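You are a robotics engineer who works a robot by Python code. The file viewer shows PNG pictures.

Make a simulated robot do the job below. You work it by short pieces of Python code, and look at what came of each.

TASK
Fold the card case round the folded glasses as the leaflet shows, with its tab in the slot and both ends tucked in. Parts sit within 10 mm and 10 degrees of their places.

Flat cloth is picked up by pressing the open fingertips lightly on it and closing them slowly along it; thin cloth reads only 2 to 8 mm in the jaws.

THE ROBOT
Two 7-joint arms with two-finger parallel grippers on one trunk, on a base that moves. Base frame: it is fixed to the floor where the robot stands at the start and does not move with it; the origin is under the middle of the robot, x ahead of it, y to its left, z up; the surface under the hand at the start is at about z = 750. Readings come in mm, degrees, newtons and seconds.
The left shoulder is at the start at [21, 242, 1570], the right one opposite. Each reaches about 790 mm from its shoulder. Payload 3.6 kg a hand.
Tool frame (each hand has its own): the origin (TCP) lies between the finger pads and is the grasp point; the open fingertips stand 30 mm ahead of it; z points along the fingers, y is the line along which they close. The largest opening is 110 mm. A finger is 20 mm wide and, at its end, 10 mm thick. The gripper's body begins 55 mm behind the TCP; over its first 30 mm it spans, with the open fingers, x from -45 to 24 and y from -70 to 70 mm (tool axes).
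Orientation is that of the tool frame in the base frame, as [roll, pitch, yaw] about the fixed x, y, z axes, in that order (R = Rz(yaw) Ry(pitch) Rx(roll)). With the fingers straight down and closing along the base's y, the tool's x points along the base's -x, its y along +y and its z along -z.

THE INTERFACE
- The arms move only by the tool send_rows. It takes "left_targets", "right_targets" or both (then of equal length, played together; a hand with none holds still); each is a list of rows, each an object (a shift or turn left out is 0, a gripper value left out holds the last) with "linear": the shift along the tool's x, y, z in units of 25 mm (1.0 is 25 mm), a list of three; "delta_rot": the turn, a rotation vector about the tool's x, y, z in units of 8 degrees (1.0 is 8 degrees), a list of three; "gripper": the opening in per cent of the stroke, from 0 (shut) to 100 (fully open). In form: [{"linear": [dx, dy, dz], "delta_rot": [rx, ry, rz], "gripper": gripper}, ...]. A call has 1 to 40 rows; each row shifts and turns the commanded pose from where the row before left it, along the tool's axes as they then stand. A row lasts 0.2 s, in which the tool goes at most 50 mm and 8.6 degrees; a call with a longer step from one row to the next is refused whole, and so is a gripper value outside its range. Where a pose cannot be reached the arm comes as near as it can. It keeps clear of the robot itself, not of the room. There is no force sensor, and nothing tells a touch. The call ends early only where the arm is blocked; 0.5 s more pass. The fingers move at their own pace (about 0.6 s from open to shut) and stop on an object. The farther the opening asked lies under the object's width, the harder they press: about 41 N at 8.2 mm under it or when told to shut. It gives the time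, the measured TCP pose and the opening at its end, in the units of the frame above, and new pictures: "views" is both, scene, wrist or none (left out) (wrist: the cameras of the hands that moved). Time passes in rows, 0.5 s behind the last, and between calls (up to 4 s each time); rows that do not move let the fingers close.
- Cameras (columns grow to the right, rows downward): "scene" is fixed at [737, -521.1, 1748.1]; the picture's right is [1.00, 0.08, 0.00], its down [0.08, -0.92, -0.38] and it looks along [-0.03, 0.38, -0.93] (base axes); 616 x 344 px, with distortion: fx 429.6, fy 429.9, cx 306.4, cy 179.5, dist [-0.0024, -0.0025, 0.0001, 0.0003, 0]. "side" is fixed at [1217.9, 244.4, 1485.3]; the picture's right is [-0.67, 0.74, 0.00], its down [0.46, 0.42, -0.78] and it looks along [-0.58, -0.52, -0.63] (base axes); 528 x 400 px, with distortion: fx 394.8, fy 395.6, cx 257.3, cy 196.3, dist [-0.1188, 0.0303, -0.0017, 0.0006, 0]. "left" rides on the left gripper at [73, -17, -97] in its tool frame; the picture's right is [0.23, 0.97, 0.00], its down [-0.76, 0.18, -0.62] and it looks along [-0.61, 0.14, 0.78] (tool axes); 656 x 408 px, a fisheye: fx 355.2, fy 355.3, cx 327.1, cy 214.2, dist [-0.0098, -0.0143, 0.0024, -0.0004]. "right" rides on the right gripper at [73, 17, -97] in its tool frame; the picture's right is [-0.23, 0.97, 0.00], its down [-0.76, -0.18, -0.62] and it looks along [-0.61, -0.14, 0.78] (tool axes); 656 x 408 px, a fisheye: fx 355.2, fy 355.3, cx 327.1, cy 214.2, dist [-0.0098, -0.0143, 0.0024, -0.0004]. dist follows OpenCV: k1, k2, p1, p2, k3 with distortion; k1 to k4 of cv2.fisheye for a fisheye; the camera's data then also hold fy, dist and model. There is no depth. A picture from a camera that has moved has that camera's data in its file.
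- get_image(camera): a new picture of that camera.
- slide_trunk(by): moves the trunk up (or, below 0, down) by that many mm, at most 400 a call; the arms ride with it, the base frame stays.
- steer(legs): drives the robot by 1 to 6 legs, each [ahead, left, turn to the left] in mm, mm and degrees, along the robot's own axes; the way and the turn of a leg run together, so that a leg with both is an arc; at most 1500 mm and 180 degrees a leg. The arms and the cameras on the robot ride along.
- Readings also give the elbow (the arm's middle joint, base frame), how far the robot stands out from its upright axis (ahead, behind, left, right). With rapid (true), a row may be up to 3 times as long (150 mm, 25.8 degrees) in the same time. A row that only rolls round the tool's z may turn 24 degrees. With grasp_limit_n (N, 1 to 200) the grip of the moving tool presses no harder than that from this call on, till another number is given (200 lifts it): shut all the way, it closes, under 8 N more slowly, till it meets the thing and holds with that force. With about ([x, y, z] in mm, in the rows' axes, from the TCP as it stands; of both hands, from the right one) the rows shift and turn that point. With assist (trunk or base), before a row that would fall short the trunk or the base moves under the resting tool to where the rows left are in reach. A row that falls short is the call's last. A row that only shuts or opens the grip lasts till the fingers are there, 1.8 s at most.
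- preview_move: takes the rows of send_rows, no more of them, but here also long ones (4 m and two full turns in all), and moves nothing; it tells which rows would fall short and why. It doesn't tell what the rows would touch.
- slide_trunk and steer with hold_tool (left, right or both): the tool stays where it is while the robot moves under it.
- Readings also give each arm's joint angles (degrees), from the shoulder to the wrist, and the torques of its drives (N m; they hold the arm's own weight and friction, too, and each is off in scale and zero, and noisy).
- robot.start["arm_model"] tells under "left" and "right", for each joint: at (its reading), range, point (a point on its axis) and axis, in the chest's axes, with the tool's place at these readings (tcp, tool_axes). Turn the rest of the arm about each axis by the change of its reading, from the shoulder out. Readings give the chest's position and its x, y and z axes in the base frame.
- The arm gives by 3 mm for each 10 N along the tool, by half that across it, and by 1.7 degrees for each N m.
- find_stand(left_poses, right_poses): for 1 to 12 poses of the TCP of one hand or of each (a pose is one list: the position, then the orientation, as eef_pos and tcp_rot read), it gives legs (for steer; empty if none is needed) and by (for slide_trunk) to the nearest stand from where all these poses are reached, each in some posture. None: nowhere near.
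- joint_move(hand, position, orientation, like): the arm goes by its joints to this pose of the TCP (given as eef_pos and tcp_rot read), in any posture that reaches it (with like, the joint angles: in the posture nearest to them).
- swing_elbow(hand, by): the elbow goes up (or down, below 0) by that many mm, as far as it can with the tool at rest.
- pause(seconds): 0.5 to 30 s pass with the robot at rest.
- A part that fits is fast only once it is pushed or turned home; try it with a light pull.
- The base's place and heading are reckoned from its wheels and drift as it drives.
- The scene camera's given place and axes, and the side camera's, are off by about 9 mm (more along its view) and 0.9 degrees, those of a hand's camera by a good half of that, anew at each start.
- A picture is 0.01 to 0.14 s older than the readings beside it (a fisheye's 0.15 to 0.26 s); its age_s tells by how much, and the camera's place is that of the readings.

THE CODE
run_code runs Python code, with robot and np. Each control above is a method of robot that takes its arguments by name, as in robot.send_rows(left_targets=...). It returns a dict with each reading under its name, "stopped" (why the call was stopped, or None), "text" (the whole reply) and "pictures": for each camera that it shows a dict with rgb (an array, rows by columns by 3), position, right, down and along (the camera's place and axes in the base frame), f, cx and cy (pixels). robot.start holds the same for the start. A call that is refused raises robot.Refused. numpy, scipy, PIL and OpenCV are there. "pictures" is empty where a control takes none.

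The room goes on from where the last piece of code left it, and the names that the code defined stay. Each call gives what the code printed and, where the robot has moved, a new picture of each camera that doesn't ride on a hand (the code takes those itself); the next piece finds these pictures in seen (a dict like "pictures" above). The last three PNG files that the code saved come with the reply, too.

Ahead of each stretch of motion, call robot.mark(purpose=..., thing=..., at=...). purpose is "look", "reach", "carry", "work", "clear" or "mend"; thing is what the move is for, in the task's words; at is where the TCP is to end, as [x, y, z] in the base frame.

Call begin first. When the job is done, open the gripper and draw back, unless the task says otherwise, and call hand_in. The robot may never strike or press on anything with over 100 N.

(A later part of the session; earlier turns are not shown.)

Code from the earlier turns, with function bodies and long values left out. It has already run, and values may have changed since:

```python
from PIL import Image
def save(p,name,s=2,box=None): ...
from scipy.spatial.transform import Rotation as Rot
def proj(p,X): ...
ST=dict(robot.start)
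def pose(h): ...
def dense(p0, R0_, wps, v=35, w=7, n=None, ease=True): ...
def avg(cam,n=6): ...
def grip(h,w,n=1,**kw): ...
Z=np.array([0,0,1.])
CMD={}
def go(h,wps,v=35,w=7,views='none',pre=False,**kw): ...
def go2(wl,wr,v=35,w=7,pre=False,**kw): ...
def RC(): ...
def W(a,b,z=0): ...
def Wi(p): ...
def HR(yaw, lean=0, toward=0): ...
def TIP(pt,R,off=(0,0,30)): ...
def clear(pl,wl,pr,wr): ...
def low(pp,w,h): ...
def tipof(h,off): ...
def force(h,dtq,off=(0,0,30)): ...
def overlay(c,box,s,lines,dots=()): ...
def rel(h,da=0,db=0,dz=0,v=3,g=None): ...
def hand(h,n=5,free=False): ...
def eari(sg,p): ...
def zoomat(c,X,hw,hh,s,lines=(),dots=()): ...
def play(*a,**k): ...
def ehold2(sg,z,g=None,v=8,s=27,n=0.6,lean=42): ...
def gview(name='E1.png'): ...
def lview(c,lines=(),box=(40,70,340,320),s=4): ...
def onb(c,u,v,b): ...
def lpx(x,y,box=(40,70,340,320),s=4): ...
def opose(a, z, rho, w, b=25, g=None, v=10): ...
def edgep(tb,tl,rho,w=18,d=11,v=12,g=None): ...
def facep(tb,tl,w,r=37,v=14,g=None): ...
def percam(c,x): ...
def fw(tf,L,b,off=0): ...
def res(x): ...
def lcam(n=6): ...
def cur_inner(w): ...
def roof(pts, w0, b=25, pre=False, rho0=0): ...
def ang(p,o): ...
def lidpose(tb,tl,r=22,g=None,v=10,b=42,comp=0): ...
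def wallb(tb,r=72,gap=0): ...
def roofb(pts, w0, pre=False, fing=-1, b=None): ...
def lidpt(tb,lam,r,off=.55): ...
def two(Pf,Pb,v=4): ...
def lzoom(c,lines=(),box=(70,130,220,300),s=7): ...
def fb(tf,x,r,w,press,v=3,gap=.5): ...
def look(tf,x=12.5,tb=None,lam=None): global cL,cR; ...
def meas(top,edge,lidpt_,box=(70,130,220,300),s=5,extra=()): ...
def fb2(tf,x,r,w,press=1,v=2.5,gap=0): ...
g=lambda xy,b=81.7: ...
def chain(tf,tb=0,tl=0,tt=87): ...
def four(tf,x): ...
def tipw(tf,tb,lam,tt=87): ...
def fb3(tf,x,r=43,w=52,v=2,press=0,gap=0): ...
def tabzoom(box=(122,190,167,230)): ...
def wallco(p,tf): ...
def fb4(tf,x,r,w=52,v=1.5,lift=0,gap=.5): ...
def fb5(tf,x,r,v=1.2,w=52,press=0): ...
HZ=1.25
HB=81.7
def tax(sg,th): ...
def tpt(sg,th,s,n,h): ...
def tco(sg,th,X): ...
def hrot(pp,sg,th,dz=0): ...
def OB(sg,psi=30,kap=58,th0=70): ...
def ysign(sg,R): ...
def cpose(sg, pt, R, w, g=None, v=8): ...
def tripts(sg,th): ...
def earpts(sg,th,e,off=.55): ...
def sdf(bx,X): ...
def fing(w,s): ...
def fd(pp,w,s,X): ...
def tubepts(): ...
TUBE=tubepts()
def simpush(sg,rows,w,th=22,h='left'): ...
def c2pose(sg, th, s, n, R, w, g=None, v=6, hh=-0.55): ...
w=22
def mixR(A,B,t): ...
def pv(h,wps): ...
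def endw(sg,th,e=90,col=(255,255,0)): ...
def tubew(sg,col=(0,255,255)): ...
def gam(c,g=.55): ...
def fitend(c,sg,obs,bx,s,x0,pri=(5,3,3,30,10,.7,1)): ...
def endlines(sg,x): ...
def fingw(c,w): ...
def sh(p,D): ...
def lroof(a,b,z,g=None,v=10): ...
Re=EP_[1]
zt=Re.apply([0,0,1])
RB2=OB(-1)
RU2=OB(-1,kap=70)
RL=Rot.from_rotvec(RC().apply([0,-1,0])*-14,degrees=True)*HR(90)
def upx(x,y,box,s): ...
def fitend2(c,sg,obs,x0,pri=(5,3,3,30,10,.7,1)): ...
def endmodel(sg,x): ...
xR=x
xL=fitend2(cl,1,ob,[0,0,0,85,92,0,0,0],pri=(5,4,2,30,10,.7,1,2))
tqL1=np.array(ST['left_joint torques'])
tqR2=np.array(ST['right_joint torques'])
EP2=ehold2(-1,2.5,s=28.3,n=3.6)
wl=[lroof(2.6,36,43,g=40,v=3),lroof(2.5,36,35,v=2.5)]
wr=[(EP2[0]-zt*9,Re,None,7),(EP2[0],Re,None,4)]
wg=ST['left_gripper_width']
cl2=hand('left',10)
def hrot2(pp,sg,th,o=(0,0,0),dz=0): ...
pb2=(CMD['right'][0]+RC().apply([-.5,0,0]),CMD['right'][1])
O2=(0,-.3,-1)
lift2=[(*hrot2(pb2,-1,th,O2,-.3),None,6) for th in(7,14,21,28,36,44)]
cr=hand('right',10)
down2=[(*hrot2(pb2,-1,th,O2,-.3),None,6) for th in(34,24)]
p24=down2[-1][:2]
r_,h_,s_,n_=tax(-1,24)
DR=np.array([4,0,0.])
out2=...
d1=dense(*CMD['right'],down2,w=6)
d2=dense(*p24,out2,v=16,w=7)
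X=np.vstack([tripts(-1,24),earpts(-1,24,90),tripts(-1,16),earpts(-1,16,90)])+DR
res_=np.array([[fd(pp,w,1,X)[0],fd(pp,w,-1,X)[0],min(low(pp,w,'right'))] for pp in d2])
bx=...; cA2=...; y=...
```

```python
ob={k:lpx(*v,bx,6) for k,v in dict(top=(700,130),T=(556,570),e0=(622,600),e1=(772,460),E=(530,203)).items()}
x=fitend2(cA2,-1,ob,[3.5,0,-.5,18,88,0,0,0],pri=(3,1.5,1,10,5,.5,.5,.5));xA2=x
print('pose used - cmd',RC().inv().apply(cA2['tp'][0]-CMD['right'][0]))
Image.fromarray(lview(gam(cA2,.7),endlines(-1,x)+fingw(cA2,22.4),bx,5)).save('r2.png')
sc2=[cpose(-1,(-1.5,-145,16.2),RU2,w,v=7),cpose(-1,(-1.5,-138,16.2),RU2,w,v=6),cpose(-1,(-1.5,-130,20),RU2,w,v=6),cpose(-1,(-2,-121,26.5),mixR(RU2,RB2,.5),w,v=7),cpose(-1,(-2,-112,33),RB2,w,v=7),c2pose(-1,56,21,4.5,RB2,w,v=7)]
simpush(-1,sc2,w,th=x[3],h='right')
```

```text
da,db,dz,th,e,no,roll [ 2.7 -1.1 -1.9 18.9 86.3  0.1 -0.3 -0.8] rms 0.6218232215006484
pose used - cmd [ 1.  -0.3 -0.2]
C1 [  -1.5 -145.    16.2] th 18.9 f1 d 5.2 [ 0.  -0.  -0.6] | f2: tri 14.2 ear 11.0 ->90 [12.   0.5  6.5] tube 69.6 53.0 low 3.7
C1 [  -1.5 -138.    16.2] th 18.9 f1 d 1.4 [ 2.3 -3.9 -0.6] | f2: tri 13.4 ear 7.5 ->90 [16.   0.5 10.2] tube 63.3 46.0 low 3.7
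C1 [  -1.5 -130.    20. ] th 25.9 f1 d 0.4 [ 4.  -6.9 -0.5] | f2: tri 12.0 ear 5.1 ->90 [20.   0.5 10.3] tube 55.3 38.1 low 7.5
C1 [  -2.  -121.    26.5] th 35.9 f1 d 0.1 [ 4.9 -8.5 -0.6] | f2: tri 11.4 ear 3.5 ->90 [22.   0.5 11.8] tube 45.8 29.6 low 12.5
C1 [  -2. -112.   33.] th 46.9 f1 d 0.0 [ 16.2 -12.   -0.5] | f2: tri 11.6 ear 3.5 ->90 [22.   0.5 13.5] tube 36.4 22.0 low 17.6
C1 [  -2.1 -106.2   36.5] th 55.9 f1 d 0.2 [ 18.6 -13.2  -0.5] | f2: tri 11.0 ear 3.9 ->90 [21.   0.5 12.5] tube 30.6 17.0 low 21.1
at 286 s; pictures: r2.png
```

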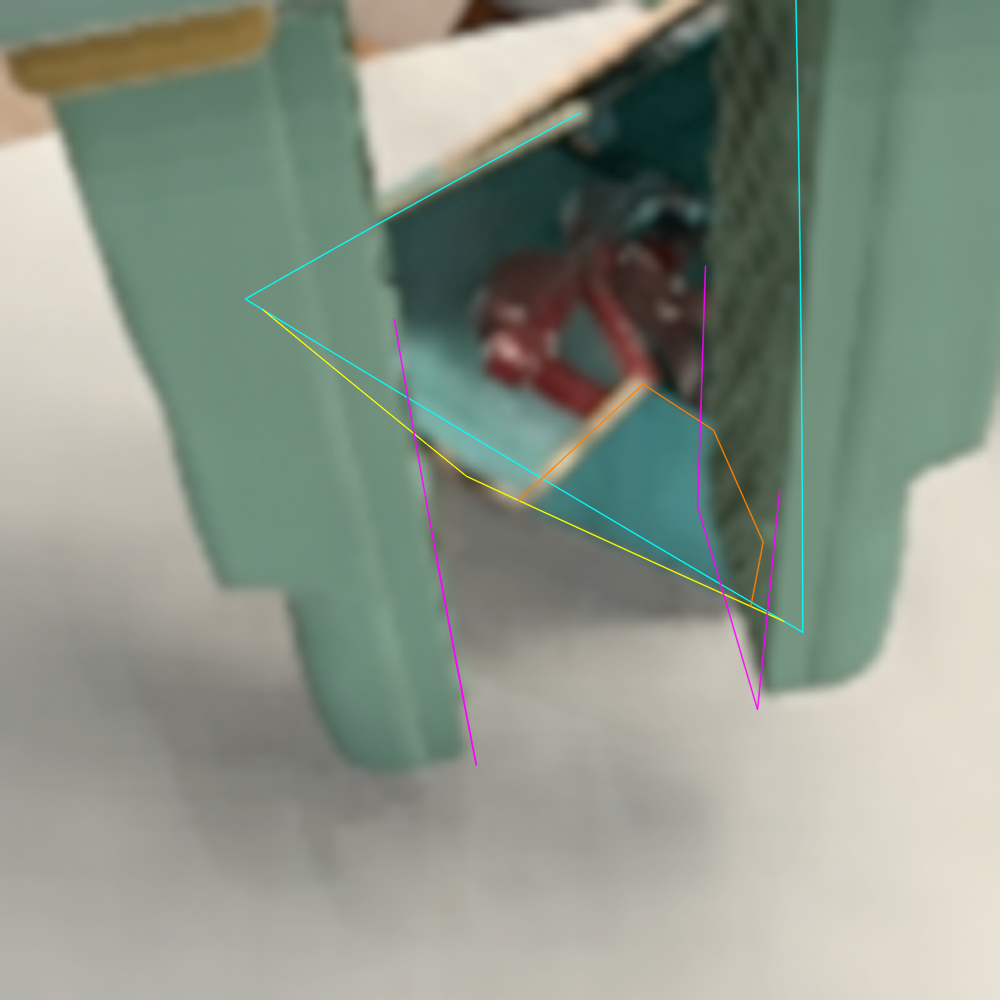

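```python
D2=np.array([2.2,0,-1.])
wp=[sh(p,D2) for p in sc2[:4]]+[sh(p,D2+[0,1,1]) for p in sc2[4:]]
robot.mark(purpose='work',thing='second end of the card case: push it up',at=wp[-1][0].tolist())
r=go('right',wp,w=6)
print(tipof('right',(-10,-ysign(-1,RB2)*11,30)),force('left',np.array(ST['left_joint torques'])-tqL1))
cB2=hand('right',16)
bx=(255,80,455,290)
Image.fromarray(lview(gam(cB2,.7),[],bx,6)).save('r.png')
```

```text
t288.0 right [909.  -61.7 807. ] [-138.5, 29.0, 122.9] g 22.1 err [-0.3  1.8 -0.8] [-0.2  0.1 -0.1] 
    q [2.3, 49.0, -15.8, 103.4, 110.0, -69.1, -102.5] tq [6.07, 7.49, 4.83, 4.34, 0.49, 0.45, -0.14]
[   0.9 -106.7   35.8] [ 0.9  0.7 13.5]
at 288 s; pictures: scene, side, r.png
```

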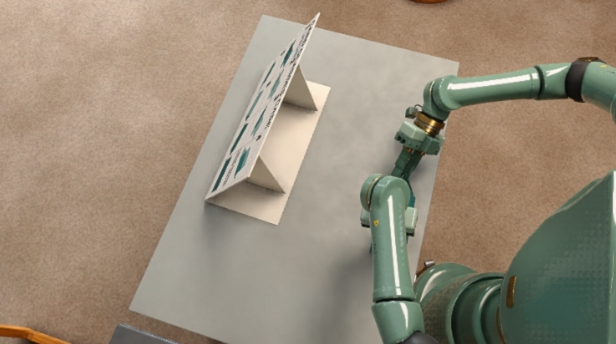

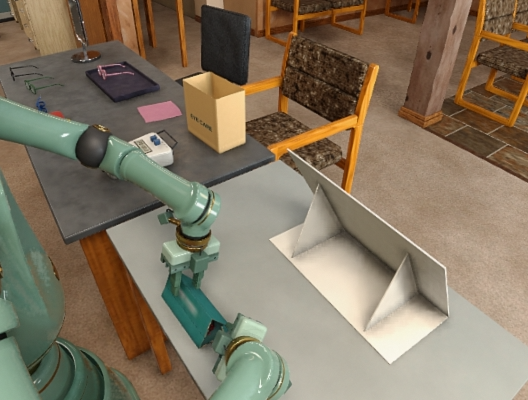

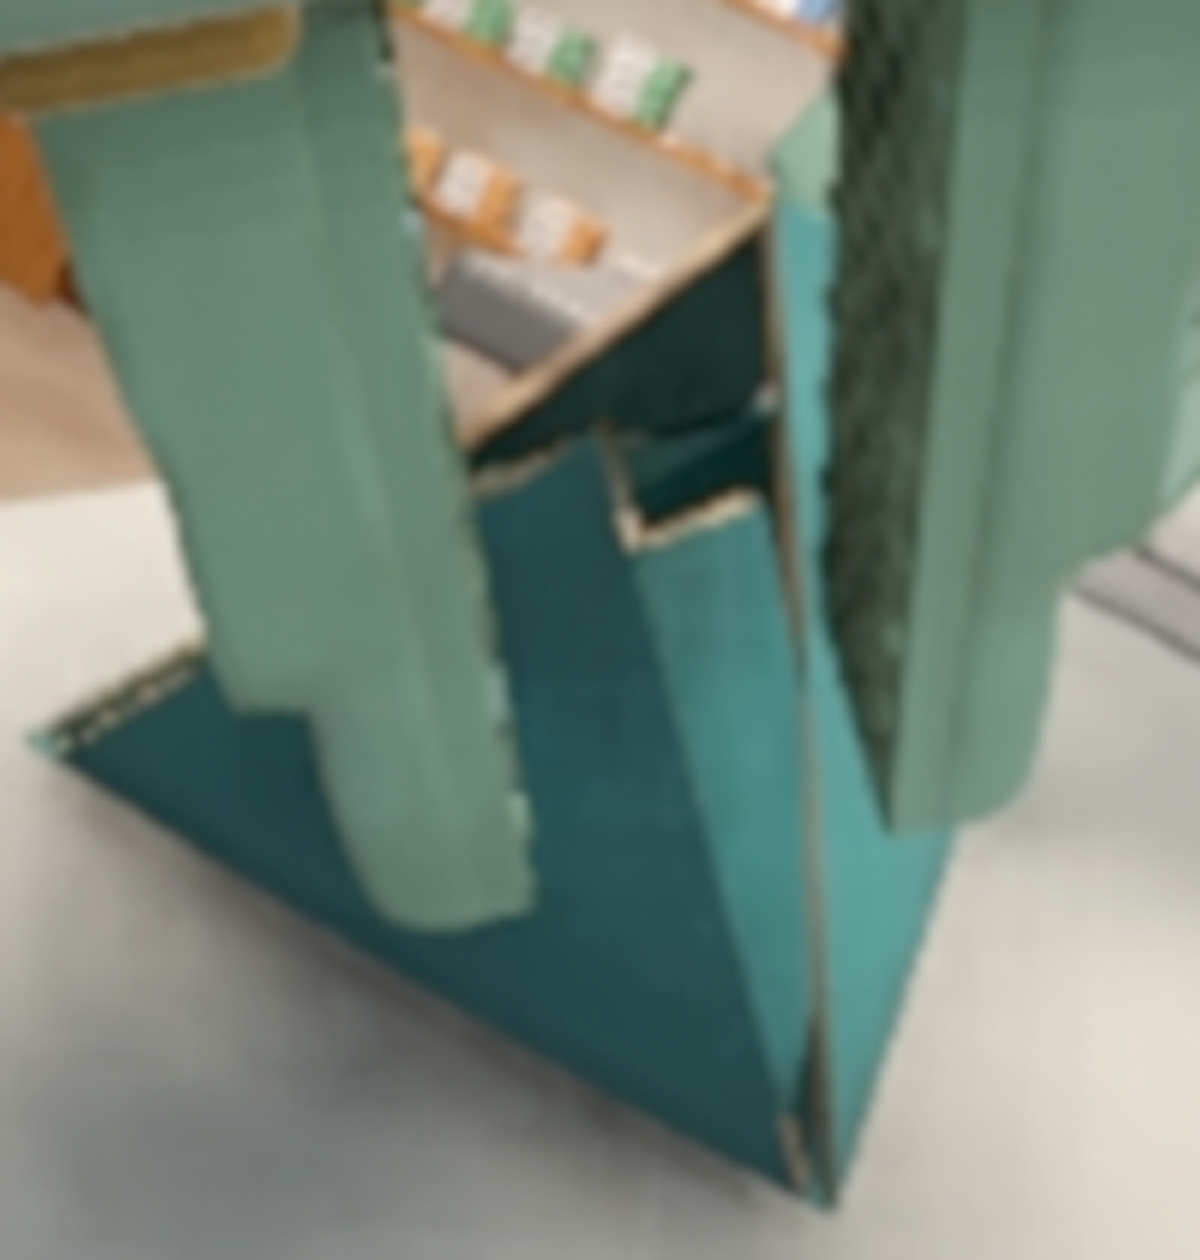

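```python
ob={k:lpx(*v,bx,6) for k,v in dict(A=(768,200),B=(832,1208),F=(33,742),T=(600,425),e0=(632,545),e1=(755,496),e2=(803,680),e4=(787,1112)).items()}
x=fitend2(cB2,-1,ob,[2,0,-1,55,86,0,0,0],pri=(5,3,3,30,10,.7,1,1));xB2=x
ys=ysign(-1,RB2)
for nm,o in(('C1',(-10,-ys*11,30)),('C2',(-10,ys*11,30))):
    X=Wi(cB2['tp'][0]+cB2['tp'][1].apply(o))-x[:3];print(nm,X,tco(-1,x[3],X),'cmd',Wi(CMD['right'][0]+CMD['right'][1].apply(o)))
Image.fromarray(lview(gam(cB2,.7),endlines(-1,x)+fingw(cB2,22.1),bx,5)).save('r2.png')
```

```text
da,db,dz,th,e,no,roll [ 1.3 -0.3  0.7 57.1 85.5  0.3 -0.5  0.8] rms 0.5567070280266331
C1 [  -0.7 -106.4   36.1] [ 19.4 -12.   -1.8] cmd [   0.1 -105.2   36.5]
C2 [ 15.8 -99.3  48.9] [21.6  5.7 11. ] cmd [ 16.6 -98.1  49.2]
at 288 s; pictures: r2.png
```

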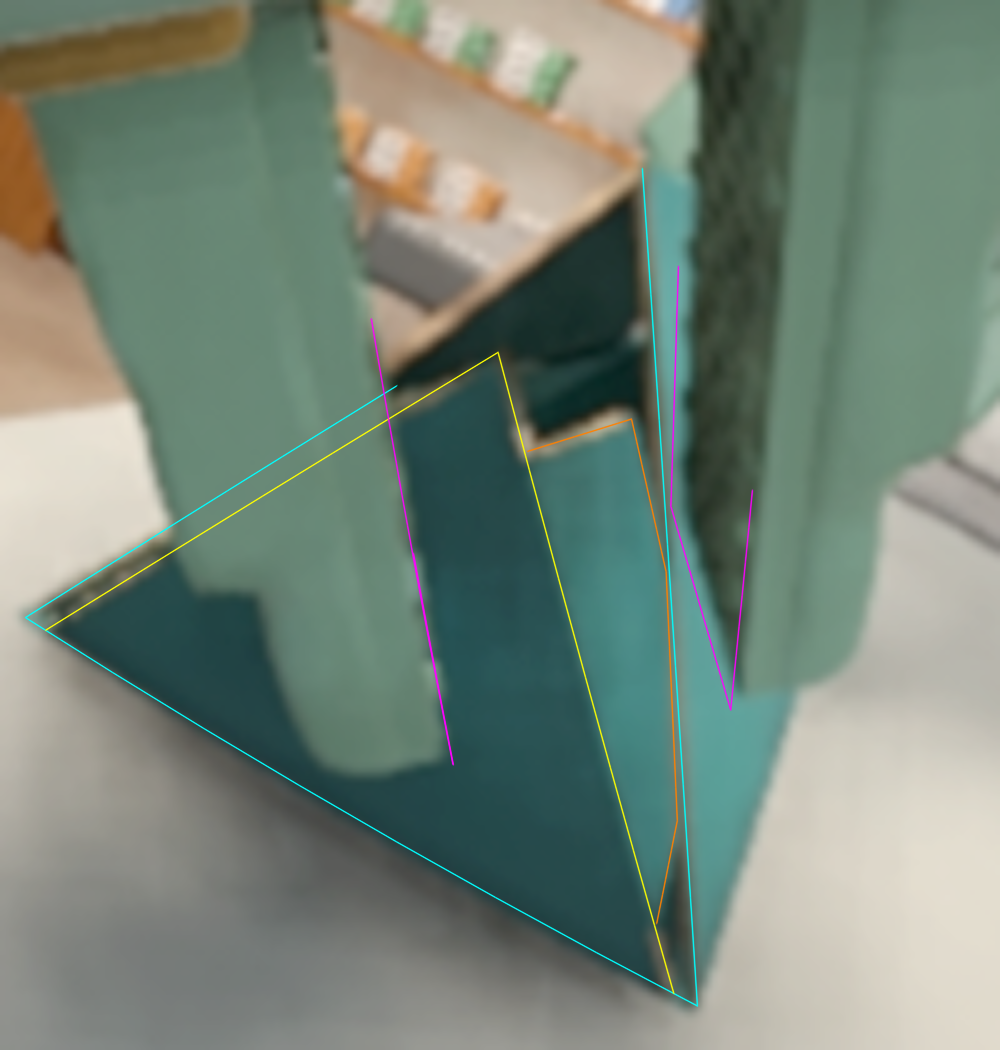

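```python
D3=D2+[0,1,1]
wp=[sh(c2pose(-1,th,21,n,RB2,w,v=3),D3) for th,n in((57.5,-3.3),(64,-3.3),(70.5,-3.3))]
robot.mark(purpose='work',thing='ear of the second end: guide it inside the back wall',at=wp[-1][0].tolist())
r=go('right',wp)
print(tipof('right',(-10,-ys*11,30)),force('left',np.array(ST['left_joint torques'])-tqL1))
cC2=hand('right',16)
bx=(255,65,475,290)
Image.fromarray(lview(gam(cC2,.7),[],bx,5)).save('r.png')
```

```text
t289.8 right [911.8 -74.7 806.2] [-138.5, 29.0, 122.9] g 22.2 err [-1.4  2.  -0. ] [-0.2  0.1 -0.1] 
    q [1.4, 48.4, -16.4, 105.3, 107.5, -67.7, -101.2] tq [6.07, 7.09, 4.27, 4.43, 0.45, 0.38, -0.12]
[ -4.8 -94.7  35. ] [ 0.5  1.  13.4]
at 290 s; pictures: scene, side, r.png
```

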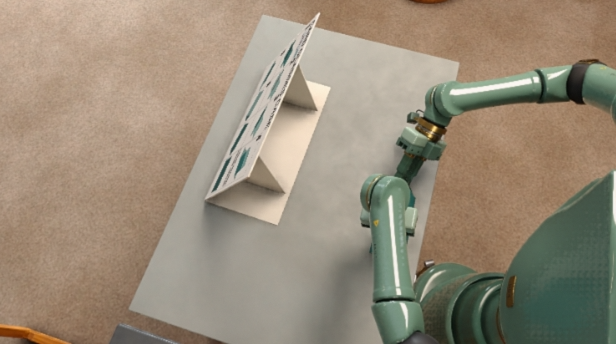

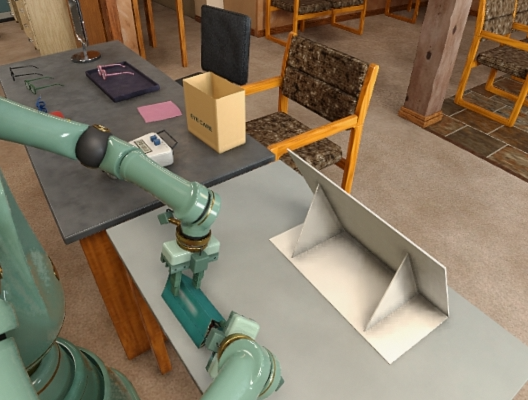

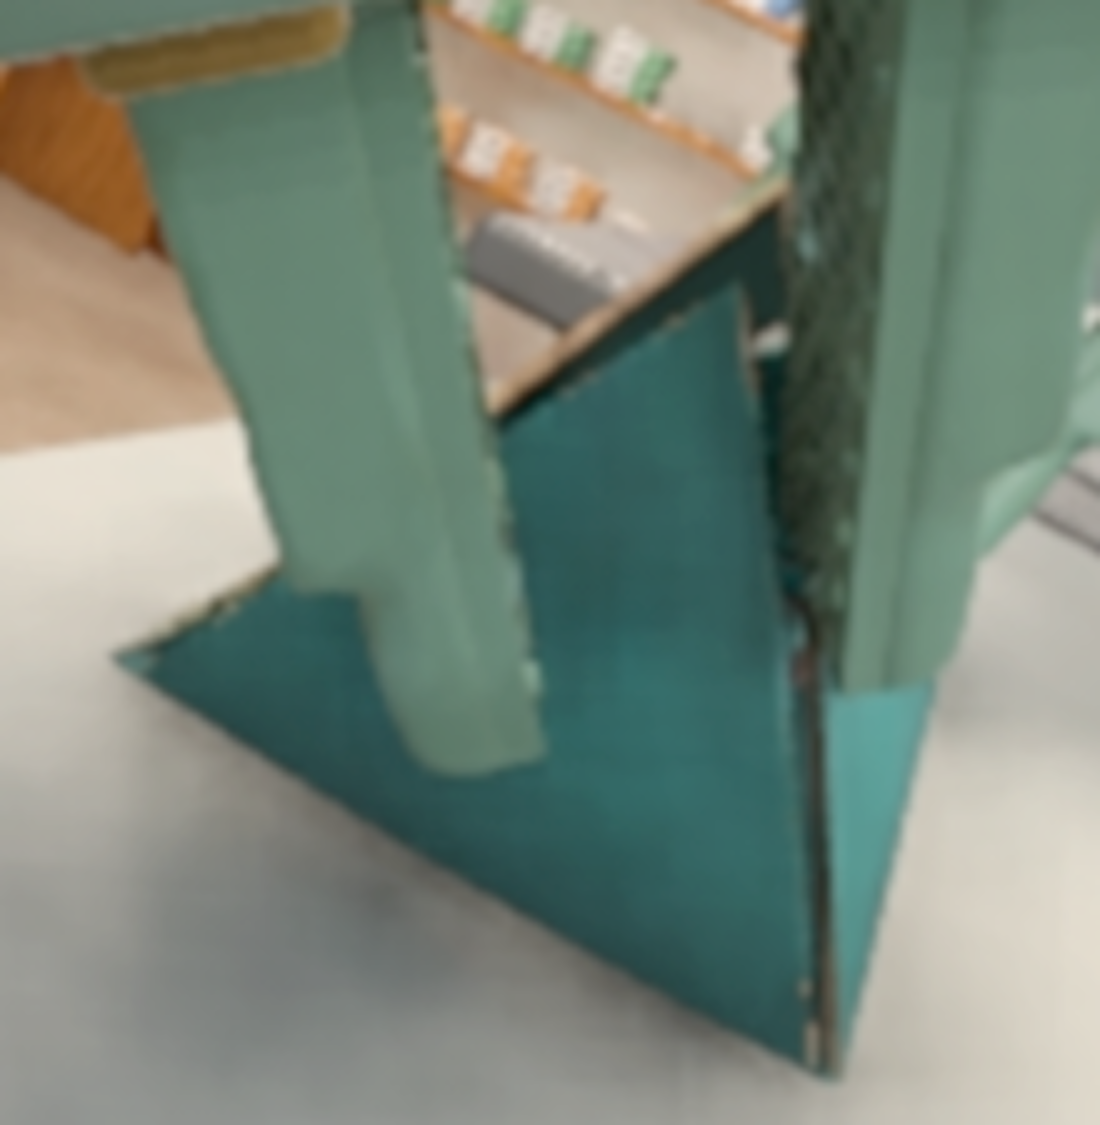

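```python
ob={k:lpx(*v,bx,5) for k,v in dict(B=(833,1078),F=(115,657),T=(738,283),A=(788,186)).items()}
x=fitend2(cC2,-1,ob,[1.3,0,0,72,100,0,0,0],pri=(5,3,3,30,10,.7,1,1));xC2=x
for nm,o in(('C1',(-10,-ys*11,30)),('C2',(-10,ys*11,30))):
    X=Wi(cC2['tp'][0]+cC2['tp'][1].apply(o))-x[:3];print(nm,X,tco(-1,x[3],X),'cmd',Wi(CMD['right'][0]+CMD['right'][1].apply(o)))
if x[3]>70:
    wp=[sh(c2pose(-1,th,21,n,RB2,w,v=3),D3) for th,n in((72,3.3),(80,4),(91,4))]
    robot.mark(purpose='work',thing='second end of the card case: push it home',at=wp[-1][0].tolist())
    tqR=np.array(ST['right_joint torques'])
    r=go('right',wp)
    print(tipof('right',(-10,-ys*11,30)),force('left',np.array(ST['left_joint torques'])-tqL1),force('right',np.array(ST['right_joint torques'])-tqR))
    cD2=hand('right',16)
    Image.fromarray(lview(gam(cD2,.7),[],bx,5)).save('r.png')
```

```text
da,db,dz,th,e,no,roll [  1.4   0.   -0.5  74.9 100.   -0.    0.2   0.8] rms 0.10265757231515142
C1 [ -6.7 -94.5  35.3] [ 21.9 -20.4  -3.5] cmd [ -6.7 -93.2  35. ]
C2 [  9.8 -87.5  48.1] [21.1 -0.9  6.6] cmd [  9.8 -86.2  47.7]
t291.4 right [903.3 -83.3 808.2] [-138.9, 28.6, 122.7] g 22.6 err [-0.8  4.2 -0.7] [ 0.3  0.  -0.2] 
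    q [3.5, 47.6, -18.1, 105.6, 105.6, -67.9, -98.7] tq [7.14, 3.9, 2.98, 6.35, 1.3, 0.91, -0.07]
[  1.5 -84.6  36.8] [ 0.2  4.5 14.2] [-1.7 -7.5  0.4]
at 292 s; pictures: scene, side, r.png
```

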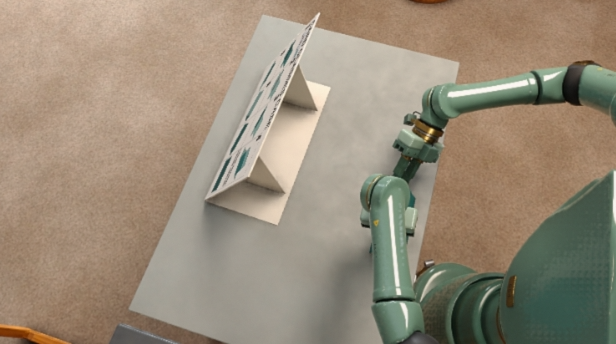

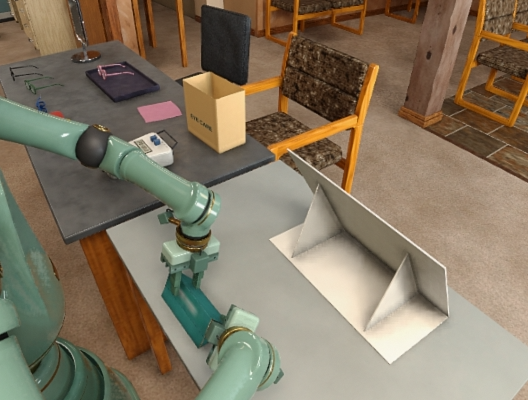

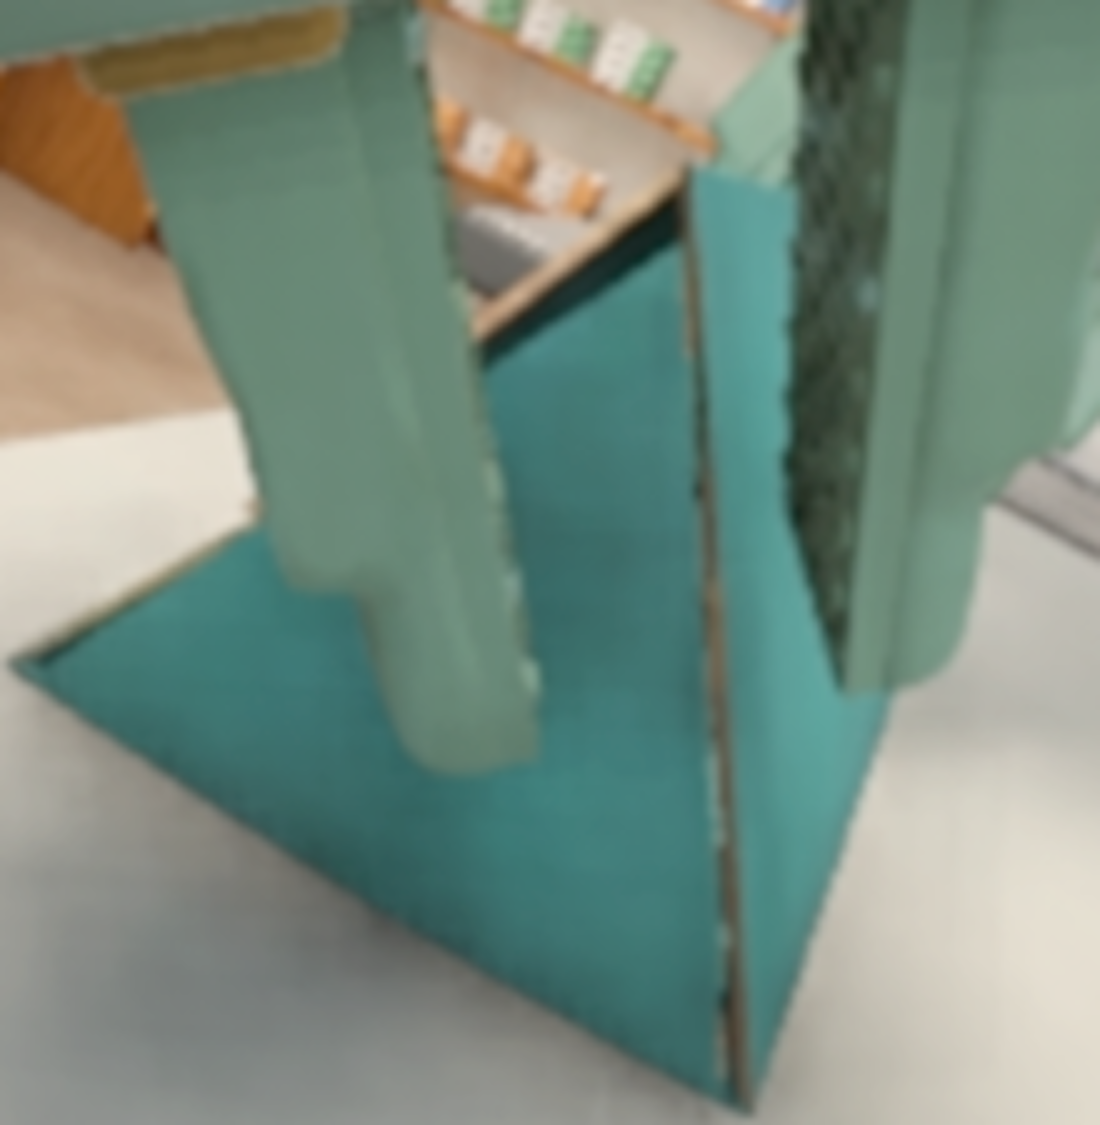

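```python
wp=[rel('right',0,-7,0,v=3),rel('right',-2,-22,8,v=8)]
robot.mark(purpose='clear',thing='second end of the card case',at=wp[-1][0].tolist())
r=go('right',wp)
cE2=hand('right',16);cl3=hand('left',12)
Image.fromarray(lview(gam(cE2,.7),[],bx,5)).save('r.png')
Image.fromarray(np.vstack([overlay(gam(c,.6),np.array((260,25,460,110)),6,[]) for c in(cl2,cl3)])).save('l.png')
cd=avg('side',12);save(cd,'s.png',10,(150,255,260,365))
```

```text
t293.0 right [909.1 -65.6 817.4] [-138.5, 28.8, 122.9] g 22.4 err [-2.   0.9  0.5] [-0.   0.2 -0.1] 
    q [2.1, 50.1, -15.8, 105.5, 109.6, -68.5, -100.7] tq [6.32, 7.91, 4.98, 4.02, 0.51, 0.38, -0.23]
at 293 s; pictures: scene, side, r.png, l.png, s.png
```

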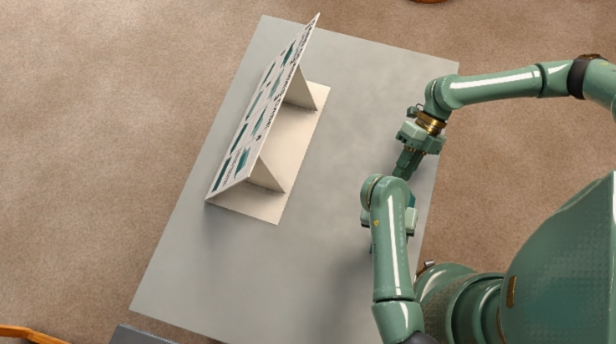

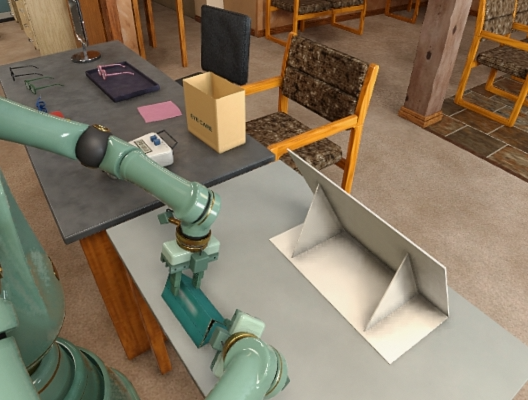

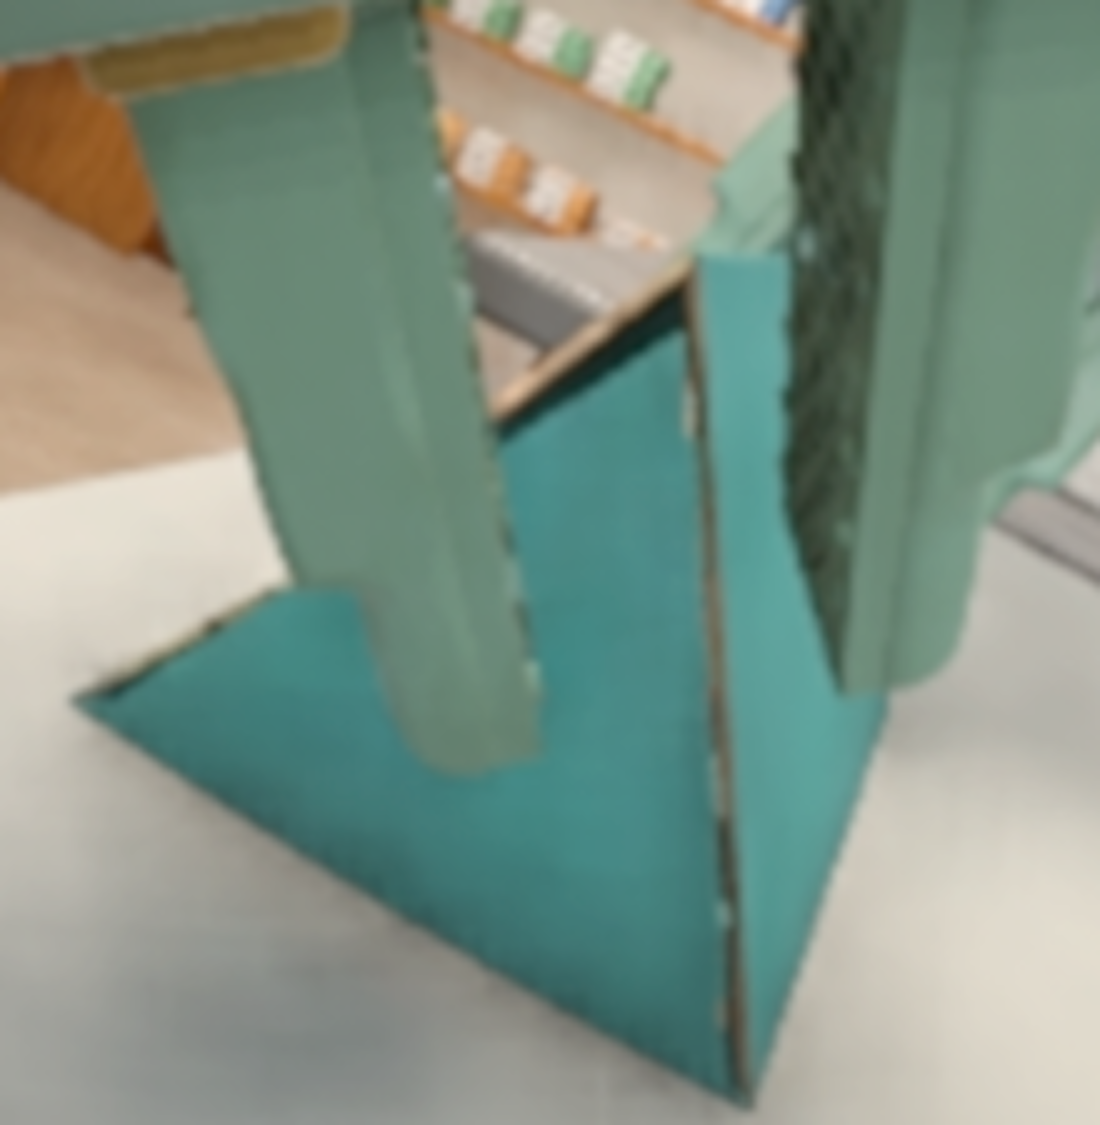

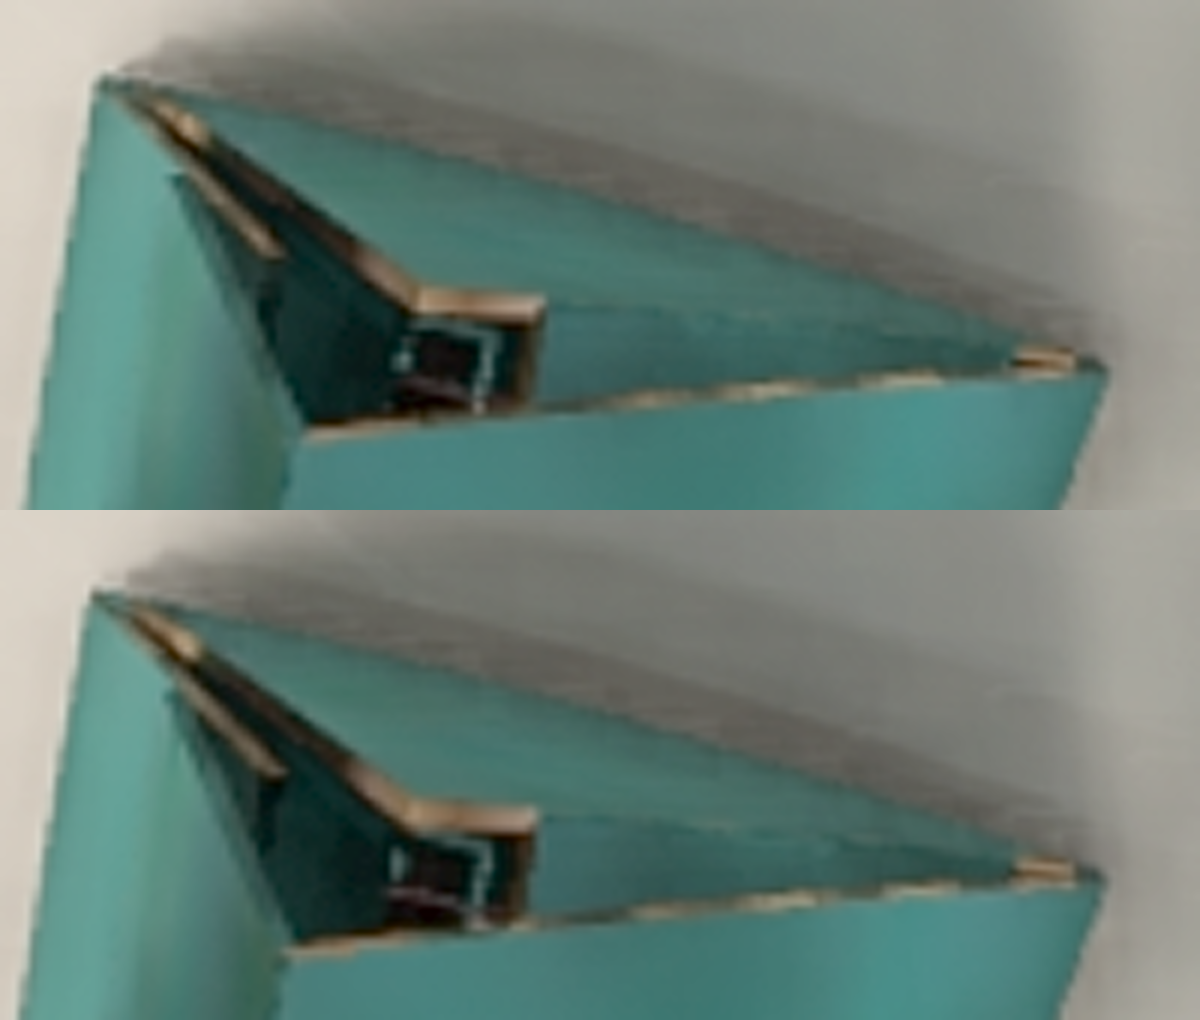

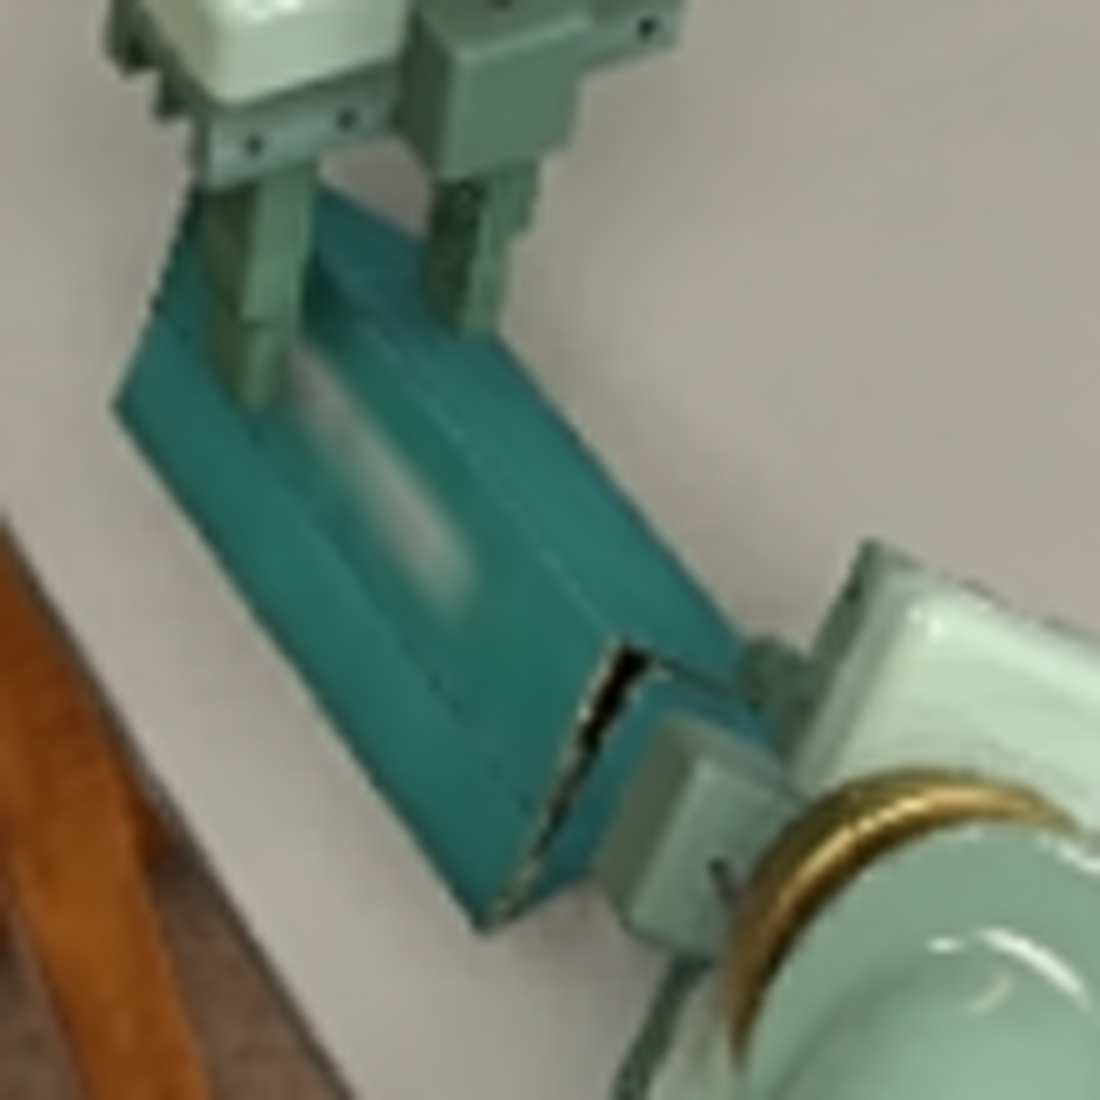

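```python
ob={k:lpx(*v,bx,5) for k,v in dict(B=(747,1100),F=(75,702),T=(686,326),A=(694,263)).items()}
x=fitend2(cE2,-1,ob,[1.3,0,0,87,92,0,0,0],pri=(5,3,3,30,10,.7,1,1))
Rr0=CMD['right'][1];RF=mixR(Rr0,HR(-90),.7);RLf=mixR(RL,HR(90),.7)
wl=[rel('left',0,0,12,v=7,g=110),lroof(3,42,100,v=25),(TIP((-10,125,175),RLf),RLf,None,32)]
wr=[(CMD['right'][0]+RC().apply([-3,-20,35]),mixR(Rr0,RF,.3),None,14),(TIP((-10,-140,170),RF),RF,110,28)]
a=dense(*CMD['left'],wl);b=dense(*CMD['right'],wr);n=max(len(a),len(b));a=dense(*CMD['left'],wl,n=n);b=dense(*CMD['right'],wr,n=n)
XA=np.vstack([TUBE,tripts(1,85)[::9],tripts(-1,86)[::9]]);gl,gr=41,22;mins=[]
for p_,q_ in zip(a,b):
    gl=p_[2] or gl;gr=q_[2] or gr
    mins.append([fd(p_,gl,1,XA)[0],fd(p_,gl,-1,XA)[0],fd(q_,gr,1,XA)[0],fd(q_,gr,-1,XA)[0],clear(p_[:2],gl,q_[:2],gr).min()])
print(np.array(mins).round(0).T)
pr_=play(a,b,pre=True)
if np.array(mins).min()>4 and 'every row is in reach' in pr_['text']:
    robot.mark(purpose='clear',thing='finished card case',at=wl[-1][0].tolist())
    r=play(a,b,grasp_limit_n=200)
    cl=hand('left',12,free=True);cr=hand('right',12,free=True)
    Image.fromarray(np.hstack([zoomat(gam(cl,.7),W(0,50,35),100,100,4),zoomat(gam(cr,.8),W(0,-50,35),100,100,4)])).save('h.png')
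    cd=avg('side',12);cs=avg('scene',12)
    Image.fromarray(np.hstack([overlay(cd,np.array((145,255,255,365)),7,[]),overlay(gam(cs,.75),np.array((340,165,450,275)),7,[])])).save('s.png')
```

```text
da,db,dz,th,e,no,roll [ 1.5 -1.3  0.5 90.  92.   0.  -0.3  0.6] rms 0.3115046437811081
[[ 25.  28.  37.  50.  61.  70.  84. 104. 114.]
 [ 31.  35.  43.  55.  68.  84. 100. 119. 127.]
 [ 20.  27.  34.  64.  74.  85. 100. 117. 124.]
 [ 17.  24.  33.  69.  79.  91. 103. 117. 123.]
 [101. 106. 113. 107. 121. 138. 156. 175. 183.]]
PRE: every row is in reach
t295.9 left [ 865.9 -315.   952.3] [-175.4, -0.2, -103.1] g 109.6 err [-1.2  0.  -2.6] [-0.3 -0.3  0.2] 
    q [81.0, 14.3, -84.4, 108.7, 119.9, -118.6, 44.2] tq [18.1, -1.31, 9.03, 1.9, 0.13, 0.08, -0.04]
t295.9 right [934.4 -50.7 948.3] [-170.6, 11.7, 87.9] g 110.2 err [-0.7  1.1 -0.7] [0.1 0.2 0.2] 
    q [31.7, 67.7, -31.9, 133.8, 105.5, -102.5, -15.8] tq [7.67, 7.83, 5.6, 1.65, -0.08, 0.17, -0.13]
at 296 s; pictures: scene, side, h.png, s.png
```

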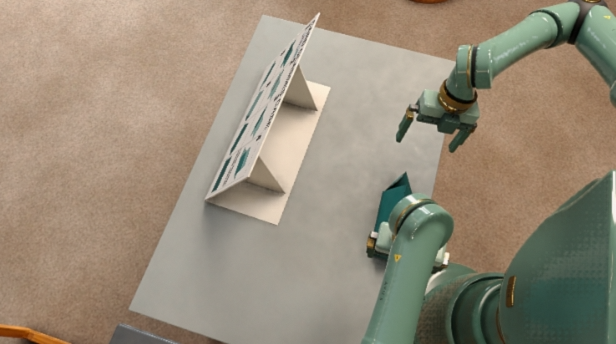

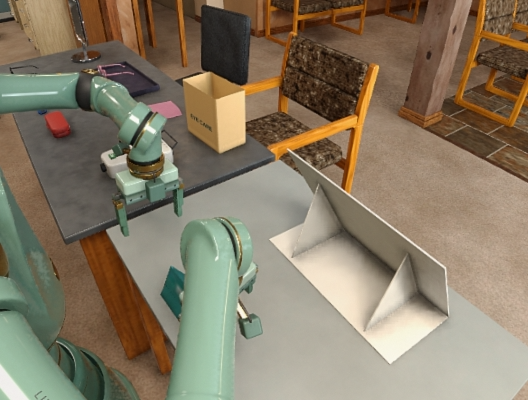

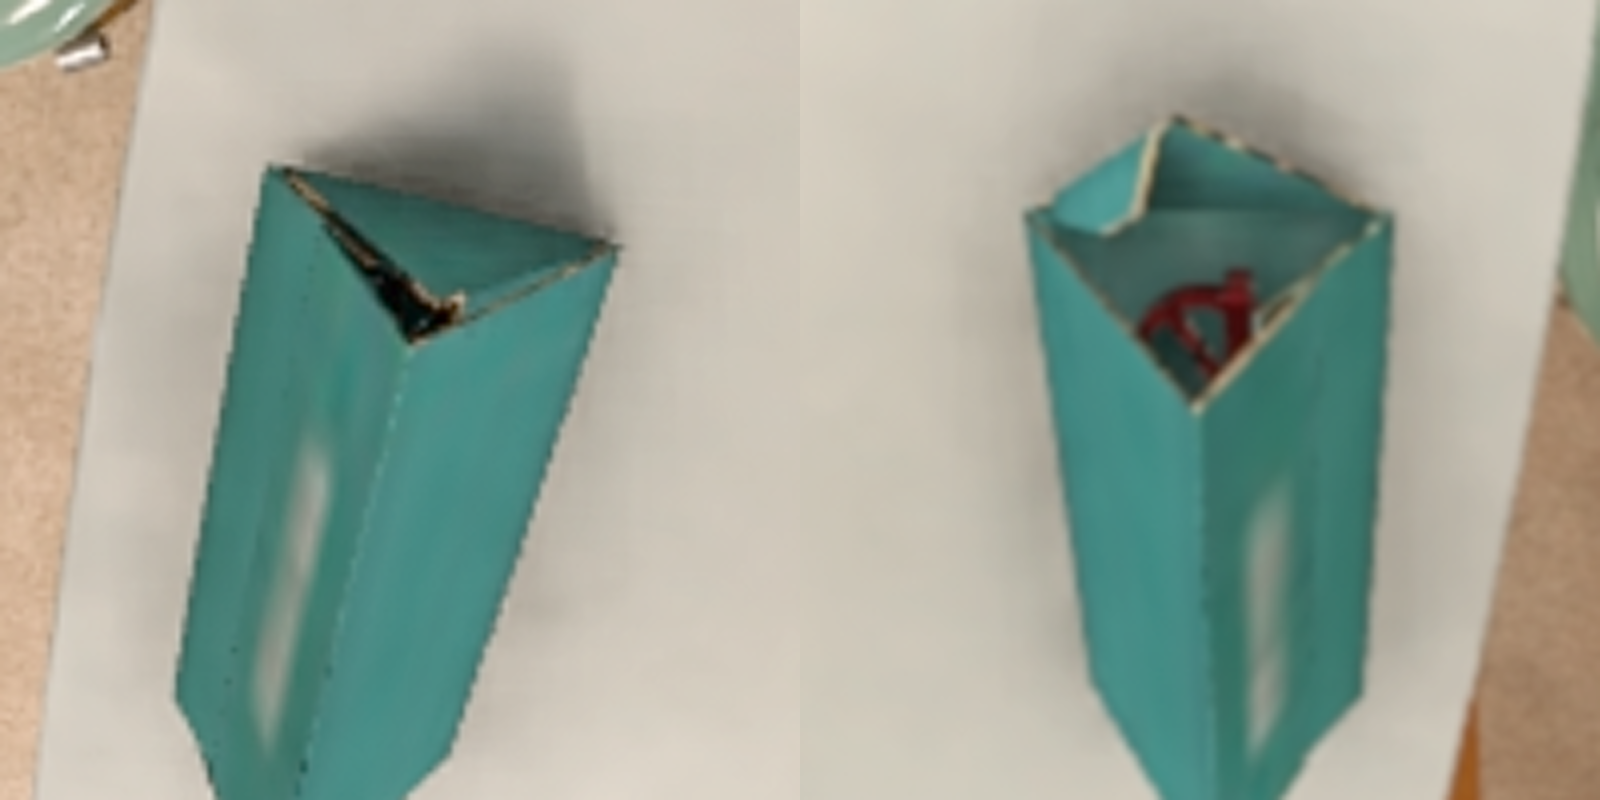

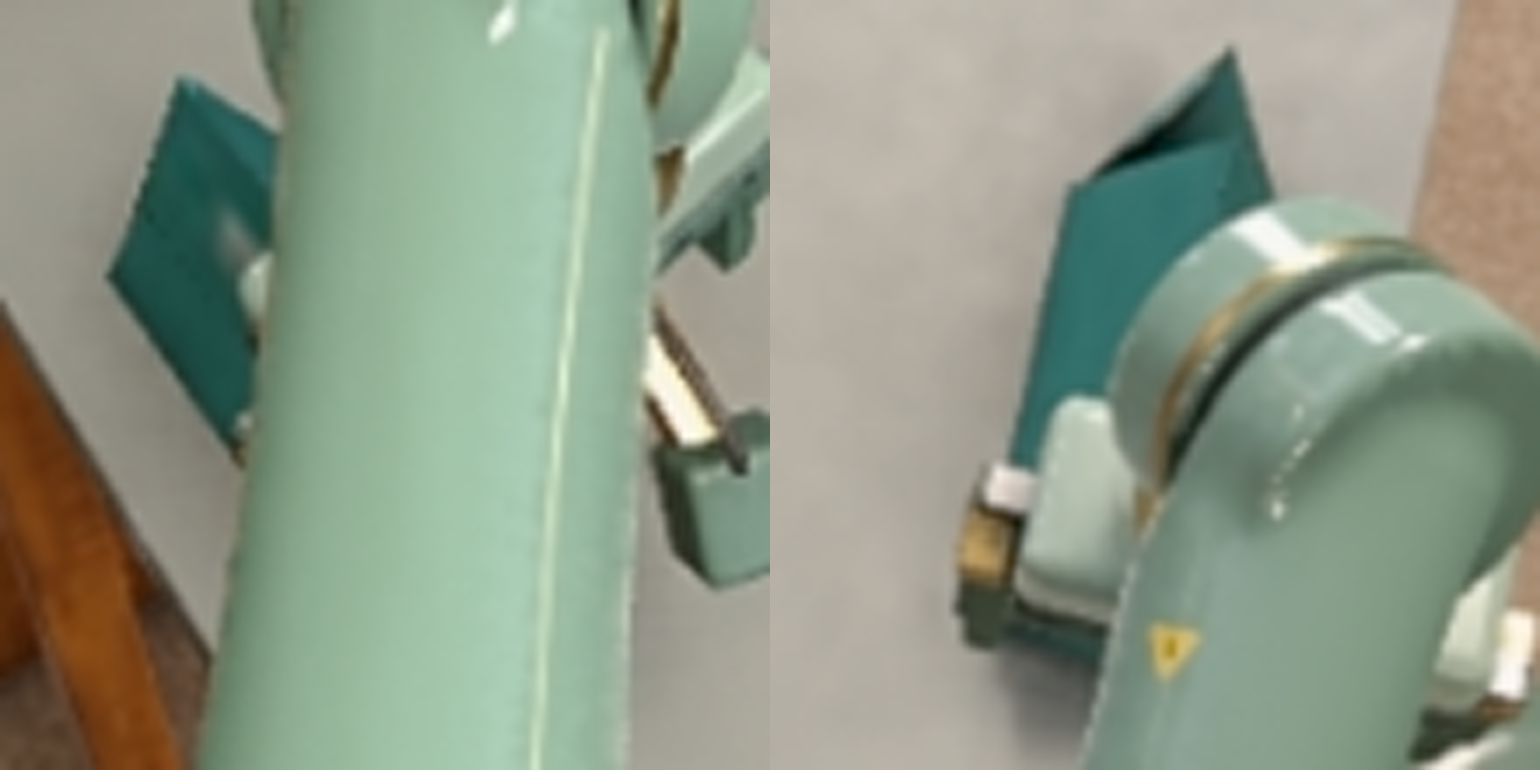

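```python
cl=hand('left',24,free=True);cr=hand('right',24,free=True);clF=cl;crF=cr
def boxat(c,X,hw,hh):
    u=proj(c,X)[0].astype(int);return np.array([u[0]-hw,u[1]-hh,u[0]+hw,u[1]+hh])
bR=boxat(cr,W(0,-95,30),56,48);bL=boxat(cl,W(0,82,30),56,36);print(bR,bL,Wi(cr['position']),Wi(cl['position']))
Image.fromarray(overlay(gam(cr,.9),bR,12,[])).save('r.png');Image.fromarray(overlay(gam(cl,.7),bL,12,[])).save('l.png')
```

```text
[290  34 402 130] [281  97 393 169] [ -21.8 -239.7  272.5] [-16.6 201.7 299.4]
at 296 s; pictures: r.png, l.png
```

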